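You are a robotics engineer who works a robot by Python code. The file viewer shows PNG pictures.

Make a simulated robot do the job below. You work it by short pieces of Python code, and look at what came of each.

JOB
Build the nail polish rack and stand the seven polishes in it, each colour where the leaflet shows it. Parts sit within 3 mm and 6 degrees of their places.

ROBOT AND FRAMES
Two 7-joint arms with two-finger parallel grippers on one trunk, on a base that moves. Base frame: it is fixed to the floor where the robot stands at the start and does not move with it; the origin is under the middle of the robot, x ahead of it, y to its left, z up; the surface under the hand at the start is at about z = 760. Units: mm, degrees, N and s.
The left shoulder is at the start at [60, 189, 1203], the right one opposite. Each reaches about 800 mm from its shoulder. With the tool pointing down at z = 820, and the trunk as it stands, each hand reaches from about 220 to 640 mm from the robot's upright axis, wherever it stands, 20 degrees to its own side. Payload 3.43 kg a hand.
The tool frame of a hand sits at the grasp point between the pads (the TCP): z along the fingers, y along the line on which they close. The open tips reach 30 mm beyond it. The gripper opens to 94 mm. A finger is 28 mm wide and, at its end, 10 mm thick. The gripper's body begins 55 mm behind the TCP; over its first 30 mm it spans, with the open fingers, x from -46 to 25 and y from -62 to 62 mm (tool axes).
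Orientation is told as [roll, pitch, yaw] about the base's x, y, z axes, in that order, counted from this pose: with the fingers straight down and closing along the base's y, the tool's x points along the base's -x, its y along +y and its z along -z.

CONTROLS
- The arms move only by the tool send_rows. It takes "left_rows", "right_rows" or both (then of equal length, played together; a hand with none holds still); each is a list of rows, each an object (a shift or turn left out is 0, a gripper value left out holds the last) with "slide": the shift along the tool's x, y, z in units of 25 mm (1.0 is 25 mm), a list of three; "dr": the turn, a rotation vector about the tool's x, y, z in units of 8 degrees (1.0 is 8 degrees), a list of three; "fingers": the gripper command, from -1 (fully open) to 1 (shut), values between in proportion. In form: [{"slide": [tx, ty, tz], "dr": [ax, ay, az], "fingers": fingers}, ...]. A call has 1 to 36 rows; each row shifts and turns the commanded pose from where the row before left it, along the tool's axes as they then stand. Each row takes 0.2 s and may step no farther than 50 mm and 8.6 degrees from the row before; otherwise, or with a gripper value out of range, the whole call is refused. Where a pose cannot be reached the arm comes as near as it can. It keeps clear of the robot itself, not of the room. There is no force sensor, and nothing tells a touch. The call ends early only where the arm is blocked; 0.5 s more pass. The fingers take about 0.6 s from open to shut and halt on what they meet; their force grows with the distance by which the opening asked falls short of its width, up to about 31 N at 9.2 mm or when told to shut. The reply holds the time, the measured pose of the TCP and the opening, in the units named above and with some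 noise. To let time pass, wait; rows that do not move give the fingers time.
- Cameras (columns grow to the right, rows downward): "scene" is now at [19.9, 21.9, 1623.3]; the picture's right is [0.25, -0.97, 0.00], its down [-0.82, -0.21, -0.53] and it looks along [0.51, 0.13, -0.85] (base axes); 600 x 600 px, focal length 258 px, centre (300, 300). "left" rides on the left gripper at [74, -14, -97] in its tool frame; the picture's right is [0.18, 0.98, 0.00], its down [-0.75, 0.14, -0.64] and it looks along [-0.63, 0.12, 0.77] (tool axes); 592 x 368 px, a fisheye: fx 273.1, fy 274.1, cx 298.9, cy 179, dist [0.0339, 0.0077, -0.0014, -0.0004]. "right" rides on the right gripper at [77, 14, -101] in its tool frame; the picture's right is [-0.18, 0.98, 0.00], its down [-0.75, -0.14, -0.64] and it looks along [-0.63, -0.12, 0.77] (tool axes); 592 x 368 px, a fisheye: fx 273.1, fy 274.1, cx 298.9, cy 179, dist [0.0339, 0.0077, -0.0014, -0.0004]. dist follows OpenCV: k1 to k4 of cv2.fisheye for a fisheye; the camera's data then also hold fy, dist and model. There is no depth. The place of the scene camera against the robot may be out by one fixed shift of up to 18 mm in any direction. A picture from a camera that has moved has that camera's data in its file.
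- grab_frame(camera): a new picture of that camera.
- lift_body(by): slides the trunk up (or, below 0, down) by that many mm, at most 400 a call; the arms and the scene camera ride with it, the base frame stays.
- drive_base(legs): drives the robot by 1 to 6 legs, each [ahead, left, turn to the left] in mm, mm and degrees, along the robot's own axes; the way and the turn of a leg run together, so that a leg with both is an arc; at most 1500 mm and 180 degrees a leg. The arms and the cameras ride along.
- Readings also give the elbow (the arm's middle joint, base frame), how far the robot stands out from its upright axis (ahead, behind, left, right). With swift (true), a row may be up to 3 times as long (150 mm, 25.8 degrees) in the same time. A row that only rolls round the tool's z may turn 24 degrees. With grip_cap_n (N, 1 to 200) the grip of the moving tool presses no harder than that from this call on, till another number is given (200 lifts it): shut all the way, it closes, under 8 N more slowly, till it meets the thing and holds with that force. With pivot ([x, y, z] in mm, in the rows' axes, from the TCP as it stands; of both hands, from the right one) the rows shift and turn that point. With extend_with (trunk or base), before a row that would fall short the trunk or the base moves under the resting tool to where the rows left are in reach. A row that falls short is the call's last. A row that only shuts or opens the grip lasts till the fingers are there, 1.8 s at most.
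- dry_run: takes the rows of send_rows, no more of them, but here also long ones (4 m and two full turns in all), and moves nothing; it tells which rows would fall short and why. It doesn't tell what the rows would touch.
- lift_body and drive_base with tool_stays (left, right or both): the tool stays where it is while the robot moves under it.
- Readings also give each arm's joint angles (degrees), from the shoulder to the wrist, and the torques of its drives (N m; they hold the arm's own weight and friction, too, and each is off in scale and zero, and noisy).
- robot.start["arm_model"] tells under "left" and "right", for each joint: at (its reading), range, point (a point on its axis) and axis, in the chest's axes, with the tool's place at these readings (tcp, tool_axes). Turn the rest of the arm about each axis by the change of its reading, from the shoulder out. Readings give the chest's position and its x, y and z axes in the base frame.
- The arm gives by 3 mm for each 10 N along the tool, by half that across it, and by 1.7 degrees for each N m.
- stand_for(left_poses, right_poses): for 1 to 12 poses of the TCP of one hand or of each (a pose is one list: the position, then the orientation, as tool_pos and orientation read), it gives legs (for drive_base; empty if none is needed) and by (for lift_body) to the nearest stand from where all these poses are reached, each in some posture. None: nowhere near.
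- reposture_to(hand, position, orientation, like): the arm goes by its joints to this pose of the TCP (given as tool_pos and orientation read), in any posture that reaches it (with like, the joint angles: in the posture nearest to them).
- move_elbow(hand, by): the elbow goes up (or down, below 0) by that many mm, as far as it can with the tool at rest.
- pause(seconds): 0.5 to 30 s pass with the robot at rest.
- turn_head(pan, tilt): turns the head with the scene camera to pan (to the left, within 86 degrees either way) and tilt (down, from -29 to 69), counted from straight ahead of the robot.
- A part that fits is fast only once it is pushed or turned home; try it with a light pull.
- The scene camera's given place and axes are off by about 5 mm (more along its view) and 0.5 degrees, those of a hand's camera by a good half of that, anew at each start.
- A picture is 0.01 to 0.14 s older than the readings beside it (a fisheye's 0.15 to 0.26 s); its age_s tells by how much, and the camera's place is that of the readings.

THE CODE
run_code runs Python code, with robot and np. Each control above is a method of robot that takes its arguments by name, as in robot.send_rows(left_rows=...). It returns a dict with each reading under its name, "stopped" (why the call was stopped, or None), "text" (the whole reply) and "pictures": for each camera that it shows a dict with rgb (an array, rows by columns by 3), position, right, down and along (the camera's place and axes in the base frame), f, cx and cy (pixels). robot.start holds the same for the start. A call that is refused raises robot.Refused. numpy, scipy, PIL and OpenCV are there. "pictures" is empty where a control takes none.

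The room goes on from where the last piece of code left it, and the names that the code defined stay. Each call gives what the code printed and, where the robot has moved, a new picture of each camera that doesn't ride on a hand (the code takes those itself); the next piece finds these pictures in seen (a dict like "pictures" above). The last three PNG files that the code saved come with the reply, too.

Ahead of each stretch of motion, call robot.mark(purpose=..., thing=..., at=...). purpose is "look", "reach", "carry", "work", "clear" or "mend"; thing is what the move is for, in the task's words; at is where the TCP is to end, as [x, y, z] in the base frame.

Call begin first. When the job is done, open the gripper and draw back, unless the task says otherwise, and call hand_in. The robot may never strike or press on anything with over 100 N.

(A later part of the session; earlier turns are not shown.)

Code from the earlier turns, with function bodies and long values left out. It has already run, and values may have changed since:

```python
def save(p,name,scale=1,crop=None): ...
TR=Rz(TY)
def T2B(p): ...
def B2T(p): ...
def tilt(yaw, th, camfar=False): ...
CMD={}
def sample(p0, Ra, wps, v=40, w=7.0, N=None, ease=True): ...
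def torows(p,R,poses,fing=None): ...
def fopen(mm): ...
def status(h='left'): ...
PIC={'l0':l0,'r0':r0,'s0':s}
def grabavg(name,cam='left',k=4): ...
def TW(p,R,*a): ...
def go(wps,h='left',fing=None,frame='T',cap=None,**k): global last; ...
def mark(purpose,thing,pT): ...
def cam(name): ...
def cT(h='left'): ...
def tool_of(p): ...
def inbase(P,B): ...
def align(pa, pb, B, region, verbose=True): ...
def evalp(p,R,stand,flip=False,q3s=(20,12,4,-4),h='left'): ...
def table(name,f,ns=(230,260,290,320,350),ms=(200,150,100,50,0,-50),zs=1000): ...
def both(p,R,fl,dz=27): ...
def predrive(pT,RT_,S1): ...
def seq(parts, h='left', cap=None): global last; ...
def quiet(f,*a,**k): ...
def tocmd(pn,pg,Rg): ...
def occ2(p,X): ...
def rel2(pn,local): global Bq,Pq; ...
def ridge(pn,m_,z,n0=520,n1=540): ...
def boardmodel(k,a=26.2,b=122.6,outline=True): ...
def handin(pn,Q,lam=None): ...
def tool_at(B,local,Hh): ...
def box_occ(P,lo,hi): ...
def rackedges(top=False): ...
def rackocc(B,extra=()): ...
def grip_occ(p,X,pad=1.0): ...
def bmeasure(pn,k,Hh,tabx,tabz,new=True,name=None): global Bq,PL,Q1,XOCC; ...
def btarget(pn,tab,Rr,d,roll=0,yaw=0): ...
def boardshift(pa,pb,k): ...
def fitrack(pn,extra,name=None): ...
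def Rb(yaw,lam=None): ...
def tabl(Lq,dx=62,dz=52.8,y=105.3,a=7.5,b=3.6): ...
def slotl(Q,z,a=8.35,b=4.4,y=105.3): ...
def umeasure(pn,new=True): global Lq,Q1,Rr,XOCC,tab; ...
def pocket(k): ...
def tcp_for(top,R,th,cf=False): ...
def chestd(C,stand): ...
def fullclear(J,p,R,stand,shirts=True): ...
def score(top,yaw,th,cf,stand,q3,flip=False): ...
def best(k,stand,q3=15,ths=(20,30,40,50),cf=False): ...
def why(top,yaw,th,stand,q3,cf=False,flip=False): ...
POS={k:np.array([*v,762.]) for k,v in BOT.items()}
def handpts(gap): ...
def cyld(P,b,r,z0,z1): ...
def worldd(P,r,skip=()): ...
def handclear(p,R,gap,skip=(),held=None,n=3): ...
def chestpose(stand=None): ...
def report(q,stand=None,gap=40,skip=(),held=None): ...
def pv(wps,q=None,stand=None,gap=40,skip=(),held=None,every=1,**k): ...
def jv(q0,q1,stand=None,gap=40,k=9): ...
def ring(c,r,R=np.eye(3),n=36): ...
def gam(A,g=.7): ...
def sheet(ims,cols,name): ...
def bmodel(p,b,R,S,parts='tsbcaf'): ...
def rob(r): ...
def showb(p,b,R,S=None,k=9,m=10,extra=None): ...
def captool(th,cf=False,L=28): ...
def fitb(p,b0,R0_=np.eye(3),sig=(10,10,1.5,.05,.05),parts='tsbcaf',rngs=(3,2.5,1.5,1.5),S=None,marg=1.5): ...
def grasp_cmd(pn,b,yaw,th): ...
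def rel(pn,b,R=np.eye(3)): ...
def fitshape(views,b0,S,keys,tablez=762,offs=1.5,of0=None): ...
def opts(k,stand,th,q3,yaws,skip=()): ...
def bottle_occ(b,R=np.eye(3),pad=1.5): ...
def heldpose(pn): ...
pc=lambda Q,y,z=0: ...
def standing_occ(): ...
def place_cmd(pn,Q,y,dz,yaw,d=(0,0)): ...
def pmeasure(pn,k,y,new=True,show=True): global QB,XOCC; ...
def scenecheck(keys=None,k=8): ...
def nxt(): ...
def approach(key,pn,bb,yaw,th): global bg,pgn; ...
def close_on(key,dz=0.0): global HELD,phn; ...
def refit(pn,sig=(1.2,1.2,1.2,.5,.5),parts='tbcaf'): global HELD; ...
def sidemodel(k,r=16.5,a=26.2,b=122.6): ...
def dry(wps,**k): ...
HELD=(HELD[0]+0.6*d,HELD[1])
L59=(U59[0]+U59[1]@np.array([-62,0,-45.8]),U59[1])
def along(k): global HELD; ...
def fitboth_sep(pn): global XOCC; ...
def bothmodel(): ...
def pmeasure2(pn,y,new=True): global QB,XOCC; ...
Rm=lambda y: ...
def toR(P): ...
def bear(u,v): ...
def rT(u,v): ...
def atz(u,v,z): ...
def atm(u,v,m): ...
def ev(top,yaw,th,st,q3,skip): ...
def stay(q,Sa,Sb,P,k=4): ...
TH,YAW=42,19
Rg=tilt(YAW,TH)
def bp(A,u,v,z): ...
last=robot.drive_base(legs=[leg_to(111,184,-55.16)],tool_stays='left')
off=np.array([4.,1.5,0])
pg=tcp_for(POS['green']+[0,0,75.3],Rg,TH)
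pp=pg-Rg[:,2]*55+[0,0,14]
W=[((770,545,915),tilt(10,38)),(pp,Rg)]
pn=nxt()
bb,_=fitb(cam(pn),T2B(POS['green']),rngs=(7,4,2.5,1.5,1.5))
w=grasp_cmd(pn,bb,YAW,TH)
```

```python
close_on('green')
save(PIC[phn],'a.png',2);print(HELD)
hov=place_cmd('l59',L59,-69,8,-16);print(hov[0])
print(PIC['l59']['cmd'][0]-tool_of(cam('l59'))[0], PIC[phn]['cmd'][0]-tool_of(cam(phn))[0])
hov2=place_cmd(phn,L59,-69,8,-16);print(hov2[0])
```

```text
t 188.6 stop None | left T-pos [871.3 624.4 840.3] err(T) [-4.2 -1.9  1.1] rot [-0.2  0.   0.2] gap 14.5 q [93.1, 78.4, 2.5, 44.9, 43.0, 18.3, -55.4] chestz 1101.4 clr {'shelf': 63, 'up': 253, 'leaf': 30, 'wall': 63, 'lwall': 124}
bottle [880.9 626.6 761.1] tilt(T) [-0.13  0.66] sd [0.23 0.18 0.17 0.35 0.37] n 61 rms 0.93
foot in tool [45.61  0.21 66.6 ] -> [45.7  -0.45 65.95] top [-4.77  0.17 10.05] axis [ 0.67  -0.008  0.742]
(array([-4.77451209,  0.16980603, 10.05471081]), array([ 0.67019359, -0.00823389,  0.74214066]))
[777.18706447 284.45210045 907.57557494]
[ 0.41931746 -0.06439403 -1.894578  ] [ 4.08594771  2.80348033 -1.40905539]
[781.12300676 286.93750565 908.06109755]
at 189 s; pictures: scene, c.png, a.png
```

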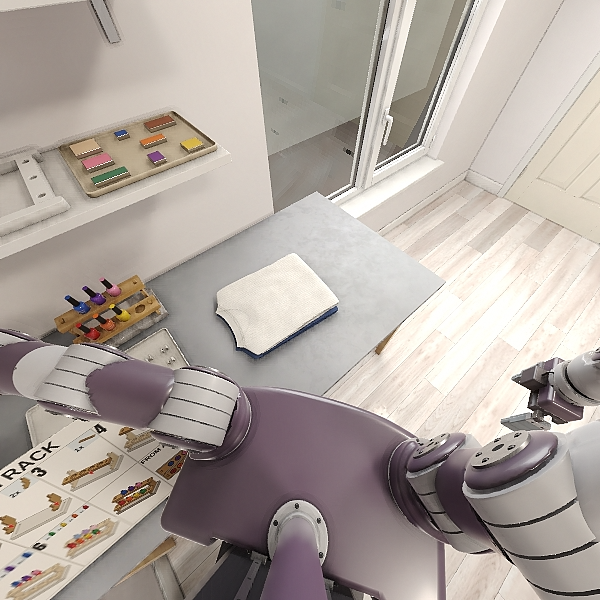

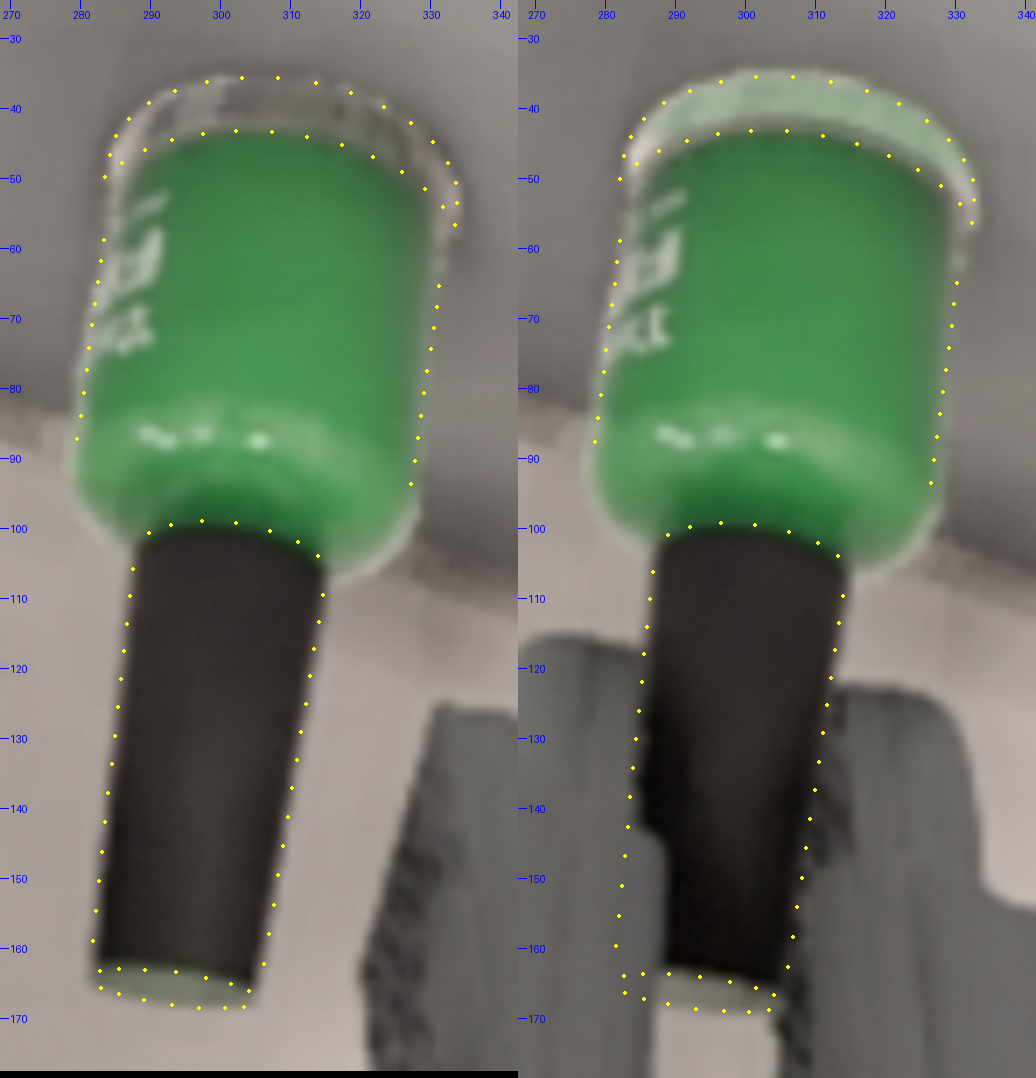

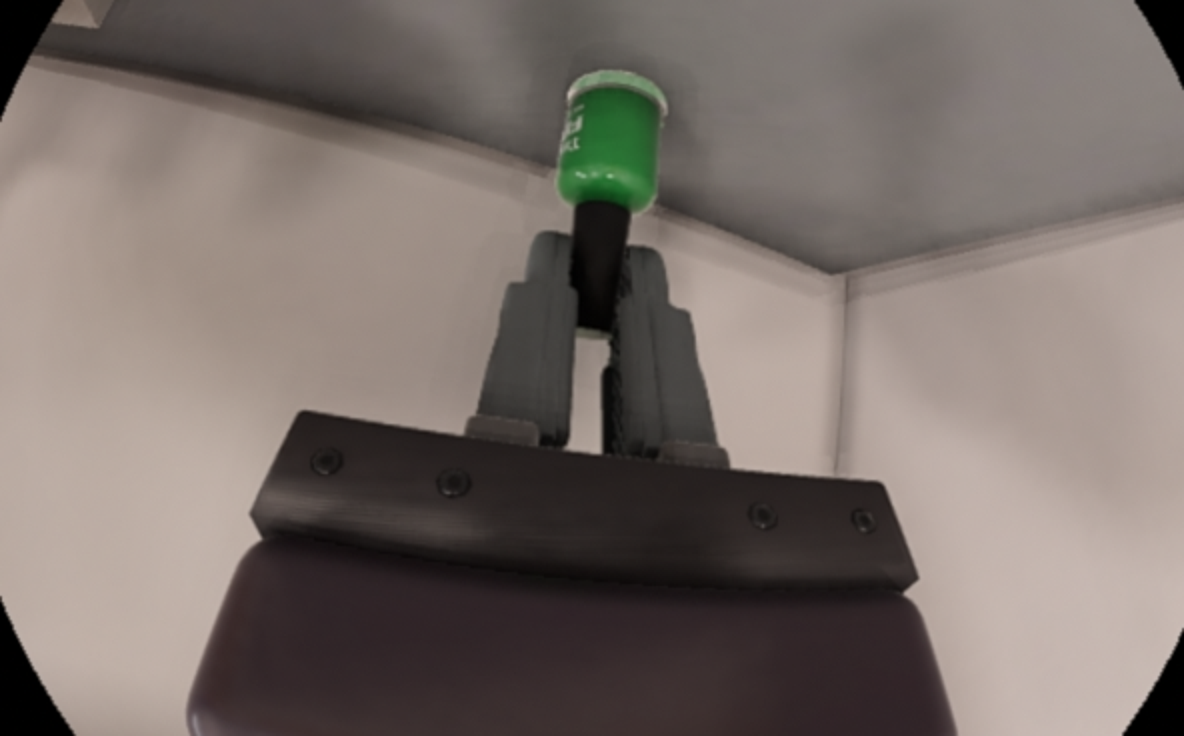

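```python
p,R=cT()
hv=(hov2[0]+[-2,-1.5,0],hov2[1])
W=[(p+[-3,-1,14],R,14),(p+[-22,-12,42],tilt(17,TH),26),((754,537,916),tilt(-5,TH)),((722,422,922),tilt(-20,TH)),((726,305,921),tilt(-22,TH)),(hv[0]+[-14,1,6],hv[1],18),(hv[0],hv[1],10)]
qh=pv(W,gap=14,held=HELD,v=36,every=1)
dry(W,v=36)
```

```text
0 [874. 626. 846.] q[ 93  79   1  44  40  19 -52] shelf 61 leaf 28 chest 271 {'table': 4, 'wall': 31, 'tray': 73} 
1 [866. 622. 862.] q[ 93  73   4  49  45  18 -58] shelf 45 leaf 46 chest 271 {'table': 20, 'wall': 39, 'rack': 77} 
2 [852. 613. 882.] q[ 94  65  11  54  53  18 -68] shelf 31 leaf 68 chest 270 {'table': 39, 'wall': 53, 'rack': 80} 
3 [826. 593. 891.] q[ 95  53  23  57  66  21 -87] shelf 38 leaf 88 chest 260 {'table': 49, 'wall': 80, 'rack': 81} 
4 [799. 572. 900.] q[ 97  43  32  61  72  25 -99] shelf 47 leaf 100 chest 251 {'table': 58, 'rack': 84, 'red': 97} 
5 [772. 551. 910.] q[  99   36   38   65   74   29 -108] shelf 59 leaf 107 chest 243 {'rack': 64, 'table': 67, 'tray': 81} 
6 [751. 526. 917.] q[  99   29   42   69   75   32 -114] shelf 70 leaf 111 chest 237 {'rack': 41, 'tray': 69, 'table': 74} 
7 [742. 493. 918.] q[  98   24   47   73   77   33 -120] shelf 74 leaf 111 chest 232 {'rack': 15, 'red': 50, 'tray': 65} 
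8 [732. 459. 920.] q[  96   19   50   76   79   34 -124] shelf 77 leaf 109 chest 227 {'rack': 16, 'red': 28, 'tray': 62} 
9 [723. 425. 922.] q[  94   15   53   80   80   35 -128] shelf 80 leaf 105 chest 222 {'rack': 22, 'red': 24, 'orange': 44} 
10 [723. 390. 922.] q[  89   10   57   82   85   33 -130] shelf 79 leaf 106 chest 216 {'rack': 22, 'orange': 26, 'red': 33} 
11 [724. 355. 921.] q[  85    6   60   84   90   31 -133] shelf 78 leaf 107 chest 209 {'rack': 21, 'orange': 28, 'yellow': 29} 
12 [725. 320. 921.] q[  79    2   64   85   96   29 -134] shelf 77 leaf 109 chest 202 {'rack': 20, 'yellow': 24, 'orange': 47} 
13 [735. 301. 919.] q[  75    1   66   84  101   26 -135] shelf 72 leaf 111 chest 197 {'rack': 16, 'yellow': 22, 'orange': 57} 
14 [751. 293. 917.] q[  72    3   66   81  105   23 -134] shelf 64 leaf 111 chest 194 {'rack': 13, 'yellow': 16, 'pink': 53} 
15 [766. 286. 914.] q[  69    4   67   77  109   20 -134] shelf 56 leaf 111 chest 191 {'rack': 10, 'yellow': 14, 'pink': 39} 
16 [775. 286. 910.] q[  69    7   66   76  109   20 -133] shelf 50 leaf 111 chest 191 {'rack': 6, 'yellow': 14, 'pink': 30} 
17 [779. 285. 908.] q[  69    8   65   75  108   20 -133] shelf 48 leaf 111 chest 192 {'rack': 4, 'yellow': 14, 'pink': 26} 
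18 every row is in reach
at 189 s; pictures: scene
```

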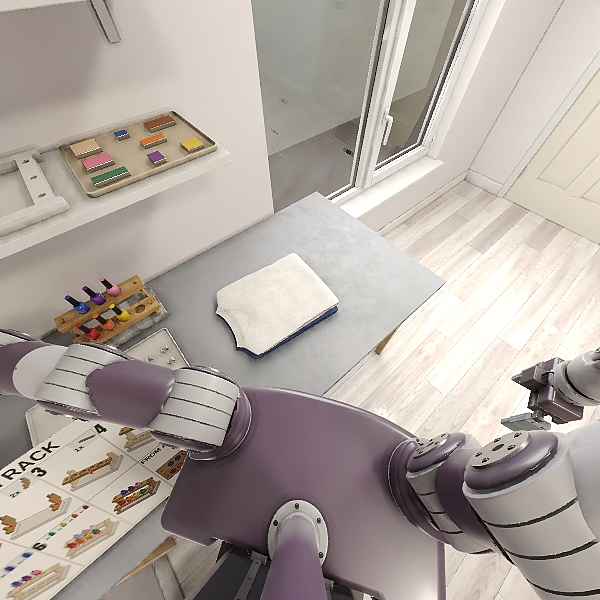

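```python
W=[(p+[-3,-1,14],R,14),(p+[-22,-12,42],tilt(17,TH),26),((748,537,919),tilt(-5,TH)),((721,422,925),tilt(-20,TH)),((726,305,922),tilt(-22,TH)),(hv[0]+[-14,1,6],hv[1],18),(hv[0],hv[1],10)]
mark('carry','green polish',hv[0]+[0,0,-18])
go(W,v=36)
pn=nxt();pmeasure2(pn,-69);save(PIC[pn],'b.png',2)
```

```text
t 192.7 stop None | left T-pos [773.8 283.2 909.7] err(T) [-5.3 -2.3  1.6] rot [-0.3 -0.  -0.3] gap 14.5 q [69.2, 7.4, 64.9, 77.0, 110.4, 20.8, -135.3] chestz 1104.3 clr {'shelf': 51, 'up': 150, 'leaf': 114, 'wall': 165, 'lwall': 435}
flat [785.73 349.87 821.94] [0.39 0.1  0.88] sd [0.15 0.13 0.11 0.06 0.09 0.08] 186 rms 0.71
foot - pocket [-2.88 -0.97  8.27] torq [0.77, -11.58, -12.5, -5.14, 0.37, 0.72, 0.14]
at 193 s; pictures: scene, fit.png, a.png, b.png
```

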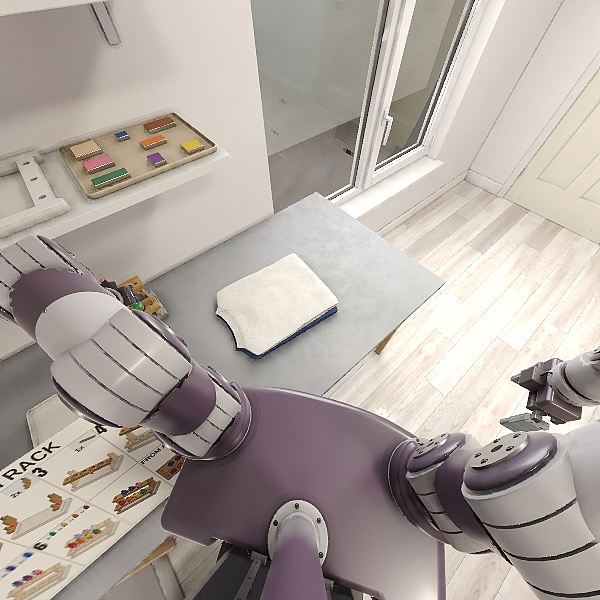

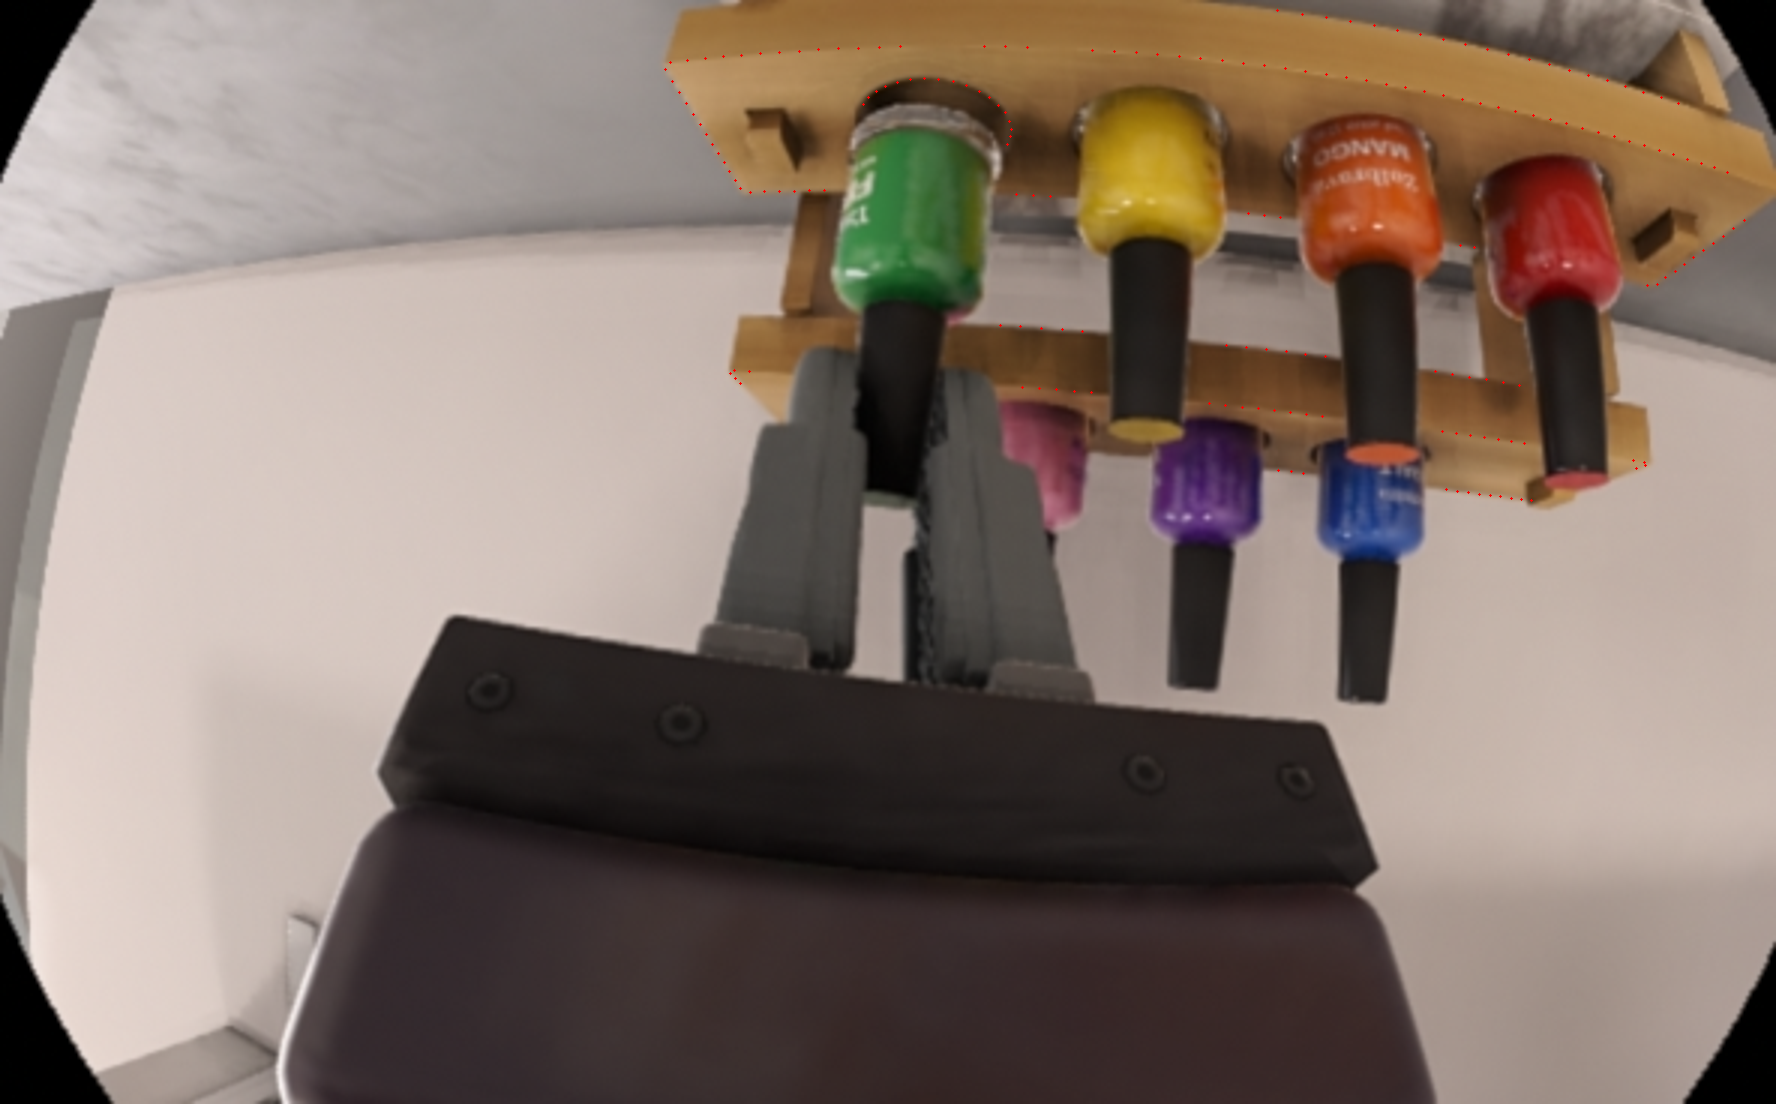

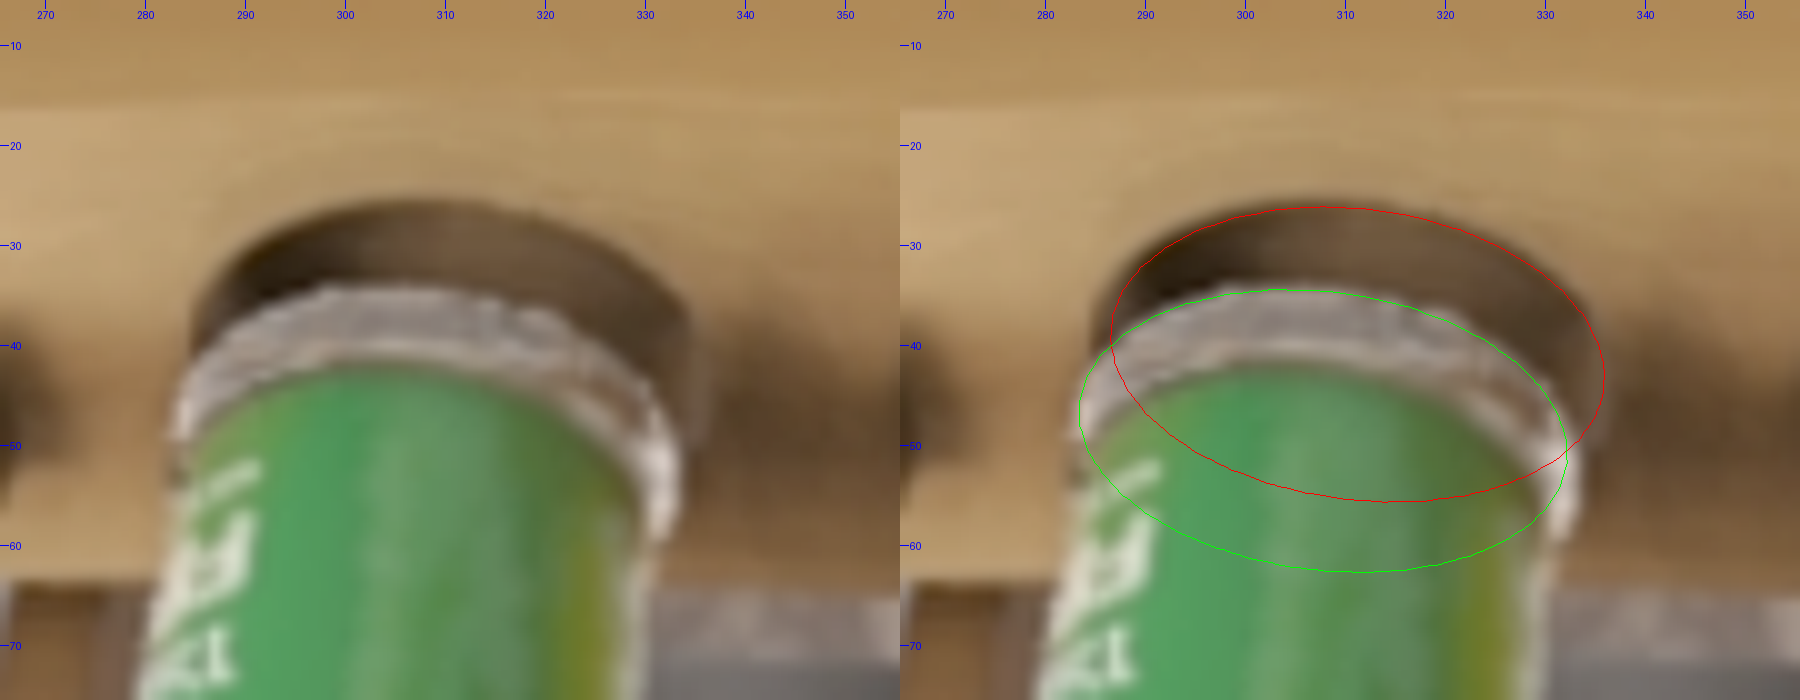

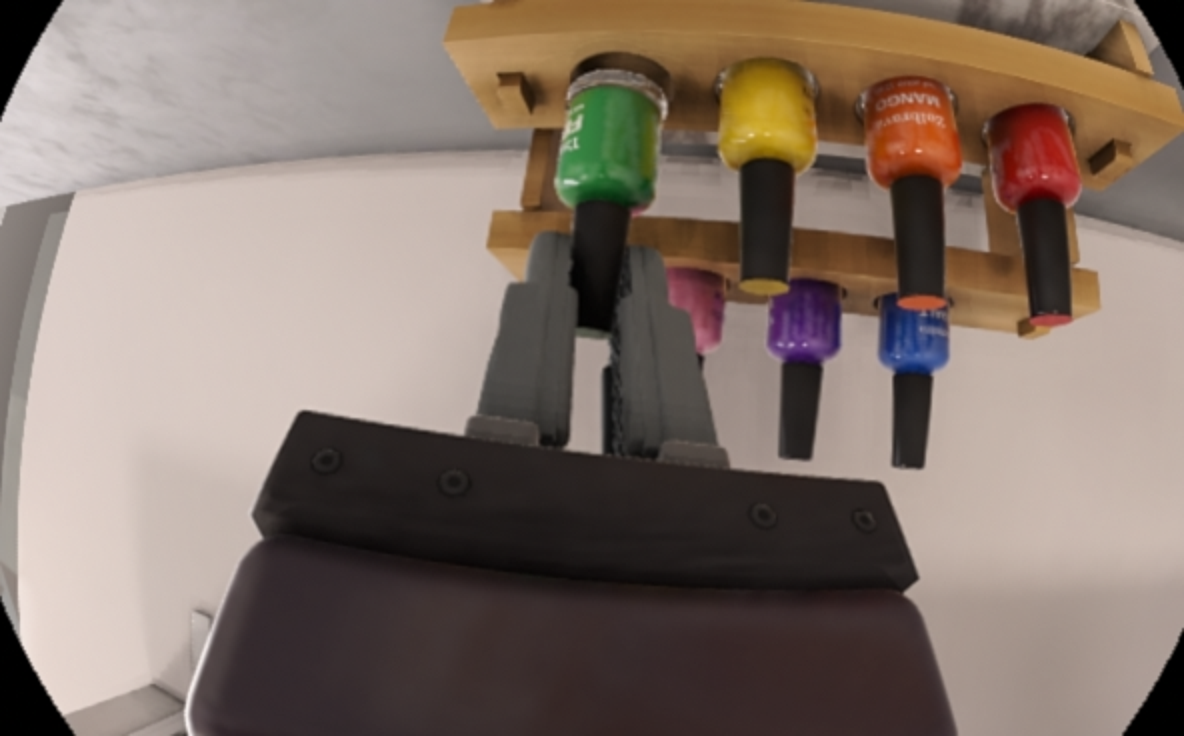

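```python
p,R=cT();dd=np.array([2.8,0.4,0])
go([(p+dd+[0,0,-4.5],R,2.2),(p+dd+[0,0,-11.6],R,2.2)],ease=False)
pn=nxt();pmeasure2(pn,-69)
```

```text
t 194.2 stop None | left T-pos [776.5 283.1 897.5] err(T) [-5.4 -2.7  1. ] rot [-0.3 -0.  -0.4] gap 14.5 q [69.1, 8.8, 67.1, 74.0, 112.1, 21.0, -137.0] chestz 1104.2 clr {'shelf': 54, 'up': 155, 'leaf': 114, 'wall': 163, 'lwall': 435}
flat [784.11 350.89 821.33] [0.37 0.31 0.96] sd [0.15 0.18 0.11 0.06 0.1  0.08] 184 rms 0.8
foot - pocket [ 0.37 -0.83 -2.96] torq [1.22, -12.86, -12.37, -5.2, 0.38, 0.85, 0.1]
at 194 s; pictures: scene, fit.png, a.png
```

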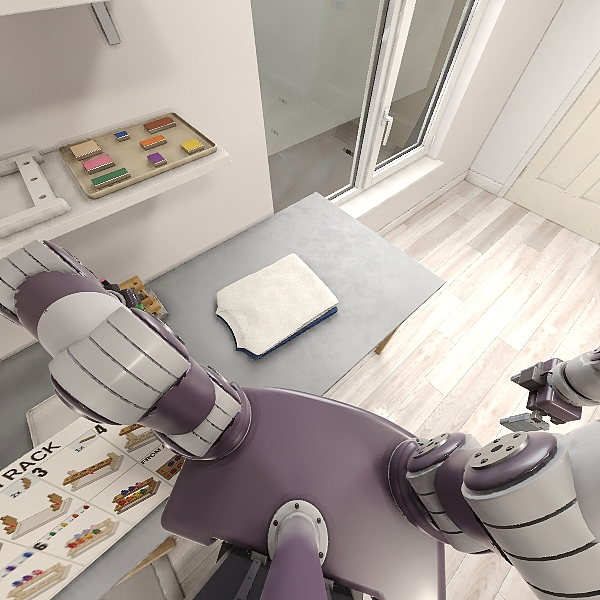

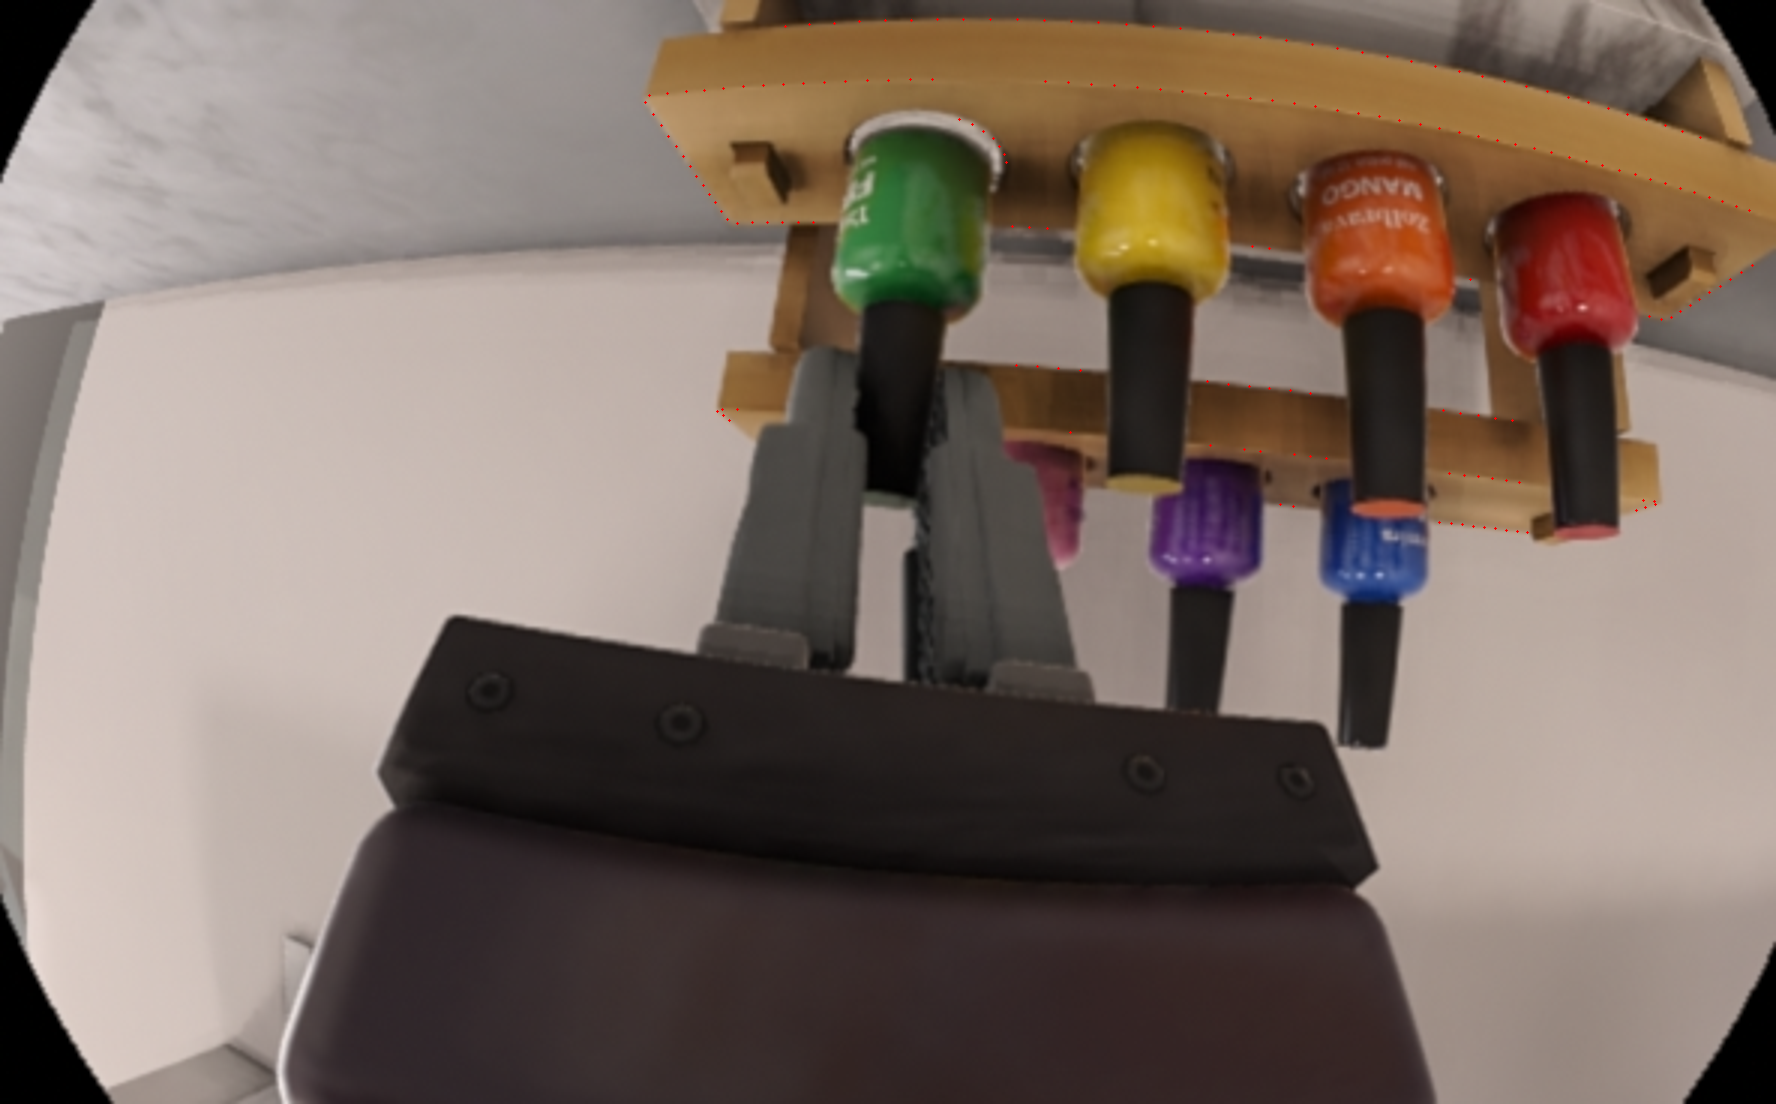

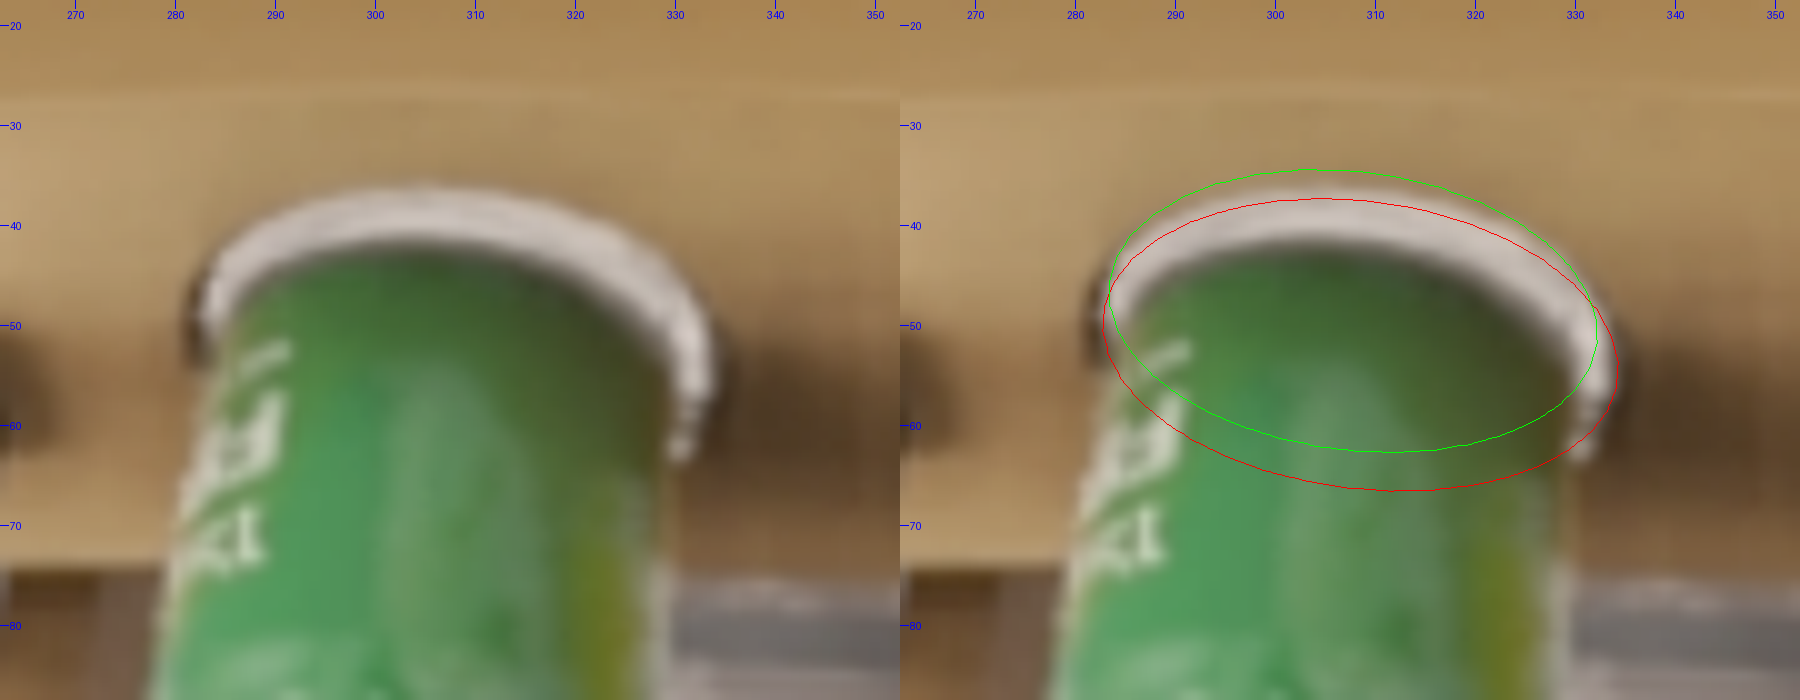

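```python
p,R=cT()
go([(p+[-0.2,0.1,-7.2],R,1.8)],ease=False)
pn=nxt();pmeasure2(pn,-69)
```

```text
t 195.4 stop None | left T-pos [775.4 284.9 891.6] err(T) [-6.3 -1.   2.3] rot [-0.4 -0.1 -0.3] gap 14.5 q [69.2, 9.3, 68.3, 72.6, 113.0, 21.2, -137.9] chestz 1104.3 clr {'shelf': 56, 'up': 158, 'leaf': 114, 'wall': 163, 'lwall': 434}
flat [784.8  351.46 821.77] [0.18 0.02 0.78] sd [0.16 0.18 0.11 0.06 0.09 0.09] 184 rms 0.79
foot - pocket [ 0.68 -1.01 -9.81] torq [0.56, -10.96, -10.44, -3.9, 0.04, 0.45, 0.16]
at 195 s; pictures: scene, fit.png, a.png
```

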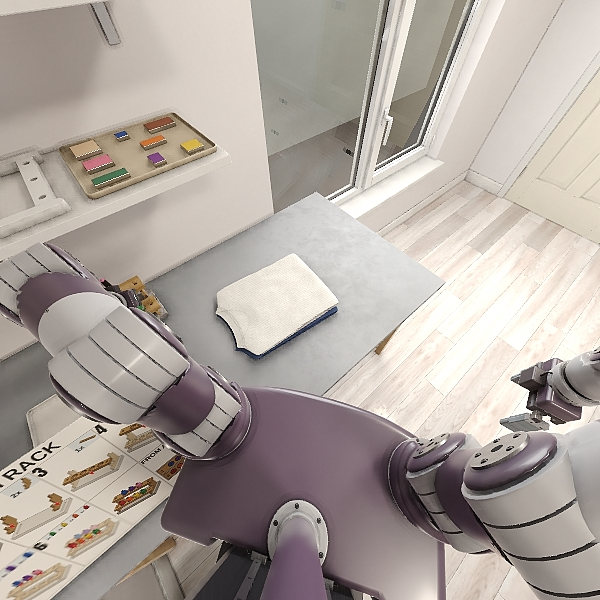

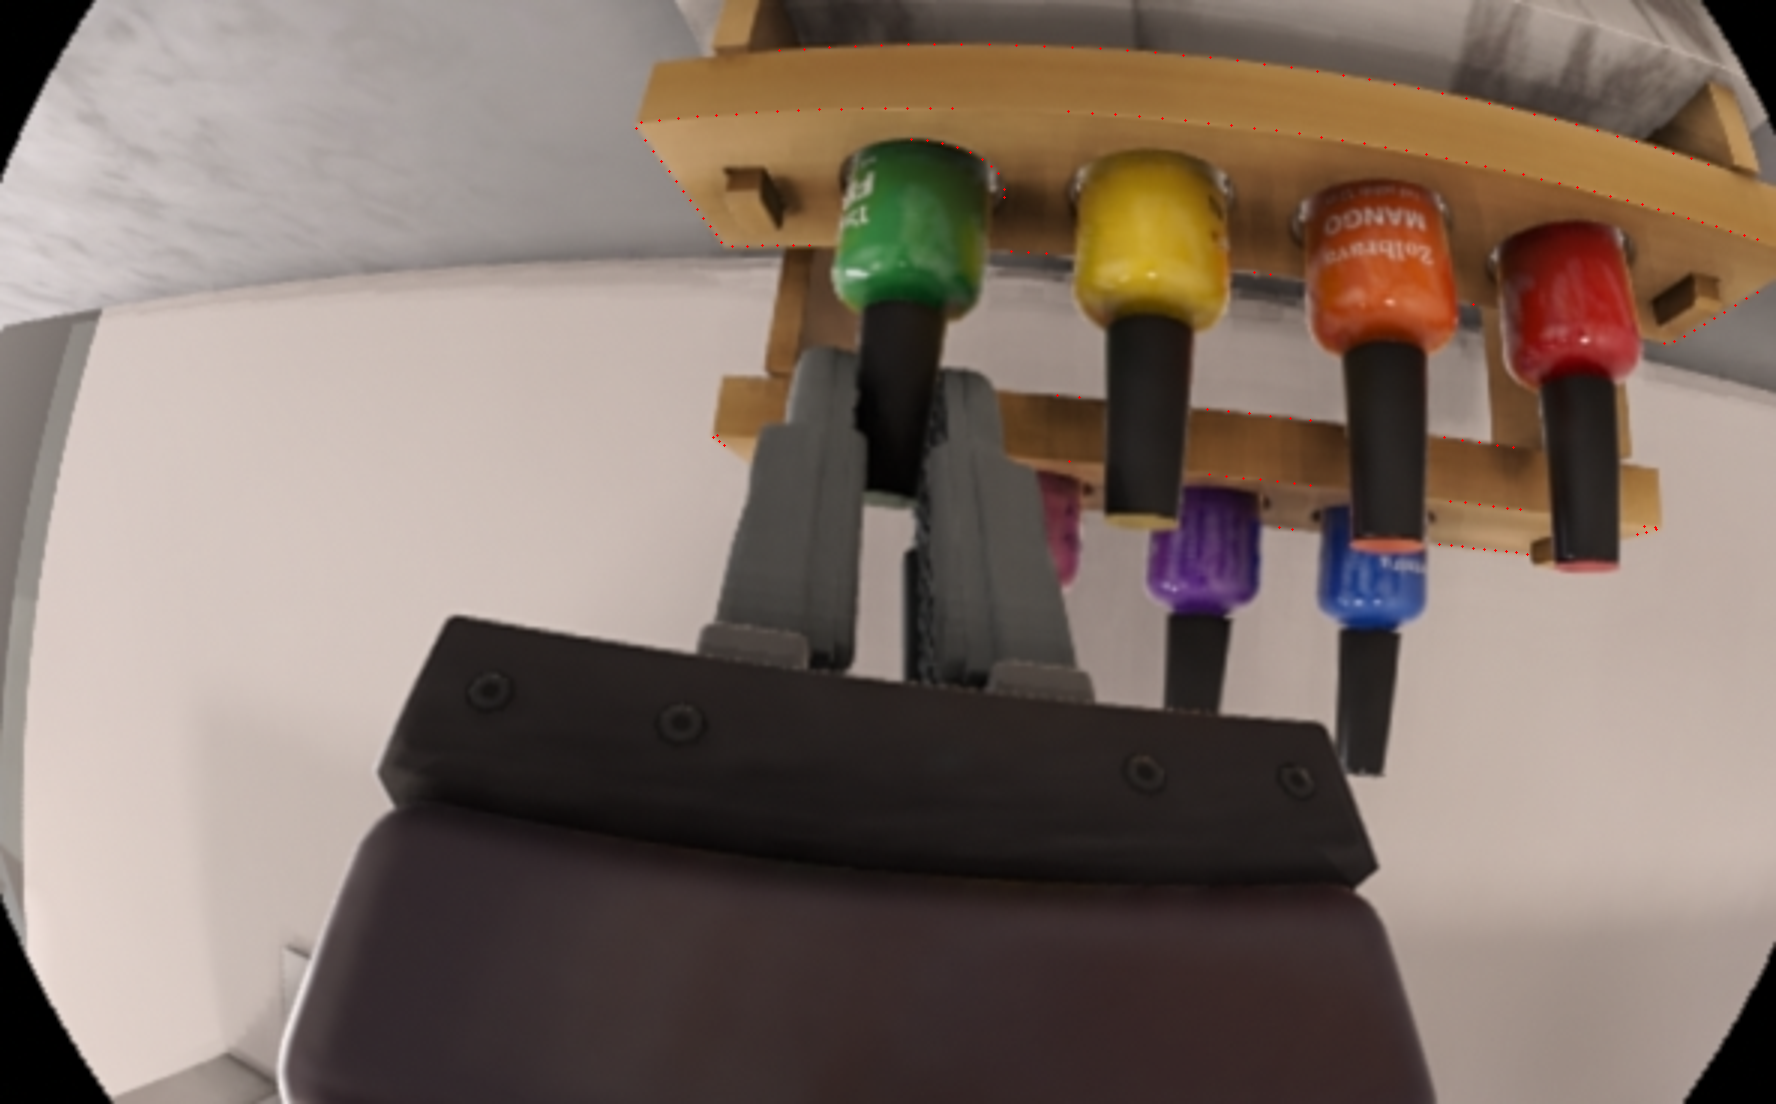

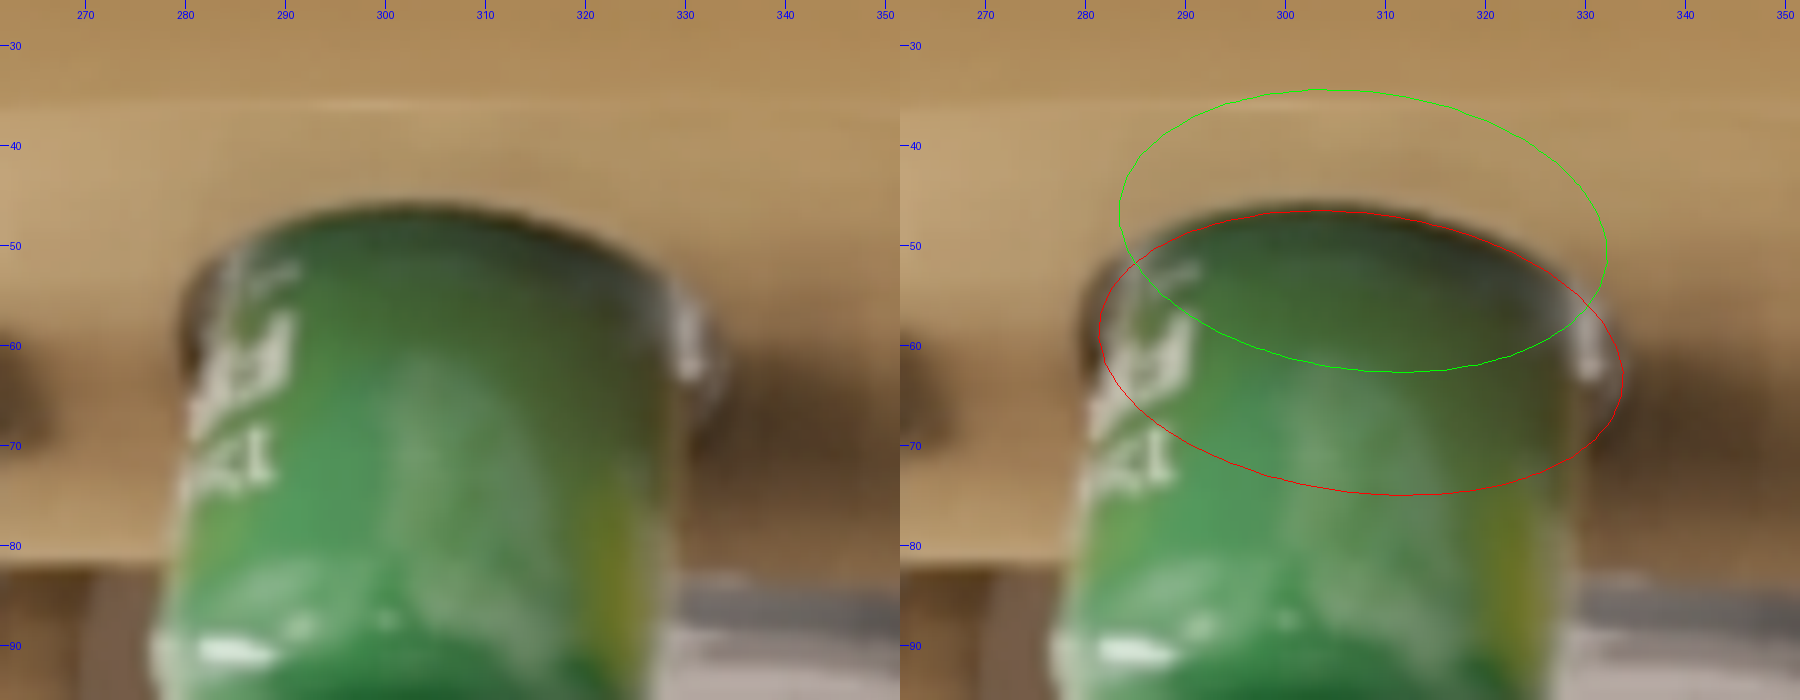

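```python
p,R=cT()
back=p-R[:,2]*45+[-12,2,0]
END=(np.array([655.,318,955]),tilt(-8,34))
q=pv([(back,R,22)],gap=30,v=40,every=1)
q=pv([END],q=q,gap=94,v=40,every=1)
dry([(back,R,22),END],v=40)
```

```text
0 [775. 288. 895.] q[  69   10   67   73  112   21 -137] shelf 54 leaf 114 chest 186 {'yellow': 6, 'rack': 18, 'pink': 26} 
1 [761. 291. 906.] q[  70    6   68   77  111   21 -137] shelf 60 leaf 114 chest 188 {'yellow': 9, 'rack': 36, 'pink': 40} 
2 [747. 294. 917.] q[  72    2   68   81  110   22 -137] shelf 67 leaf 114 chest 191 {'yellow': 14, 'orange': 53, 'rack': 54} 
3 [741. 296. 923.] q[  72    0   68   83  109   22 -137] shelf 70 leaf 114 chest 192 {'yellow': 21, 'orange': 55, 'pink': 62} 
0 [726. 300. 928.] q[  73   -3   67   87  108   21 -136] shelf 77 leaf 111 chest 192 {'yellow': 30, 'orange': 34, 'purple': 69} 
1 [698. 307. 939.] q[  74   -7   63   95  106   19 -132] shelf 89 leaf 101 chest 186 {'orange': 57, 'yellow': 60, 'red': 80} 
2 [669. 314. 950.] q[  76  -10   59  104  102   17 -128] shelf 101 leaf 84 chest 180 {'leaf': 81, 'orange': 87, 'yellow': 93} 
3 [655. 318. 955.] q[  77  -11   56  108  100   16 -126] shelf 107 leaf 68 chest 171 {'leaf': 65, 'orange': 103, 'yellow': 110} 
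6 every row is in reach
at 195 s; pictures: scene
```

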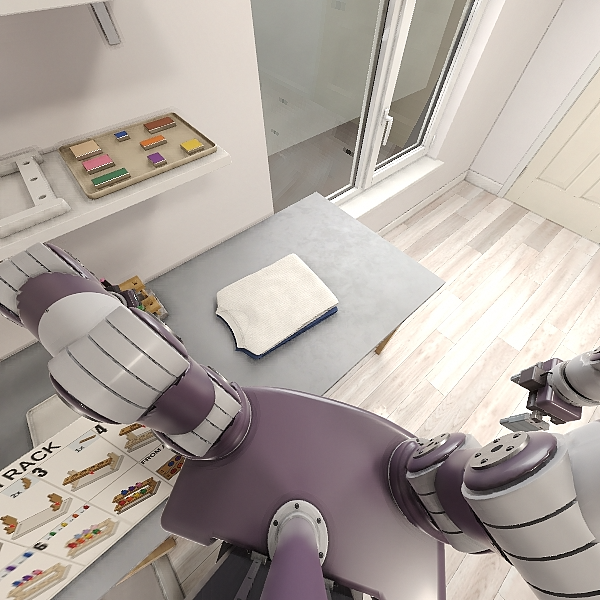

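```python
p,R=cT()
back=p-R[:,2]*45+[-14,0,0]
END=(np.array([655.,305,955]),tilt(-8,34))
mark('clear','green polish',END[0])
seq([([(p+[0,0,1.0],R)],None,dict(v=4)),(None,25,{})])
ps=sample(*CMD['left'],[TW(back,R,22),TW(*END)],v=36)
rows=torows(*CMD['left'],ps,None)
for r,x in zip(rows,ps):
    d=np.linalg.norm(B2T(x[0])-p);r['fingers']=float(fopen(25 if d<68 else 94));print(round(d),r['fingers'])
last=robot.send_rows(left_rows=rows);CMD['left']=ps[-1];status()
pn=nxt();grabavg(pn);save(PIC[pn],'a.png',3)
```

```text
t 196.1 stop None | left T-pos [774.8 284.  890.8] err(T) [-6.9 -2.   0.5] rot [-0.3 -0.1 -0.2] gap 25.3 q [69.2, 8.9, 68.7, 72.7, 113.2, 21.2, -138.2] chestz 1104.2 clr {'shelf': 57, 'up': 159, 'leaf': 114, 'wall': 164, 'lwall': 435}
12 0.46808510638297873
34 0.46808510638297873
56 0.46808510638297873
91 -1.0
126 -1.0
144 -1.0
t 198.4 stop None | left T-pos [650.3 302.9 956. ] err(T) [-4.7 -2.1  1. ] rot [-0.3 -0.3 -0. ] gap 94.0 q [74.7, -14.5, 58.1, 109.3, 104.1, 15.8, -127.8] chestz 1105.5 clr {'shelf': 113, 'up': 168, 'leaf': 62, 'wall': 283, 'lwall': 424}
at 198 s; pictures: scene, a.png
```

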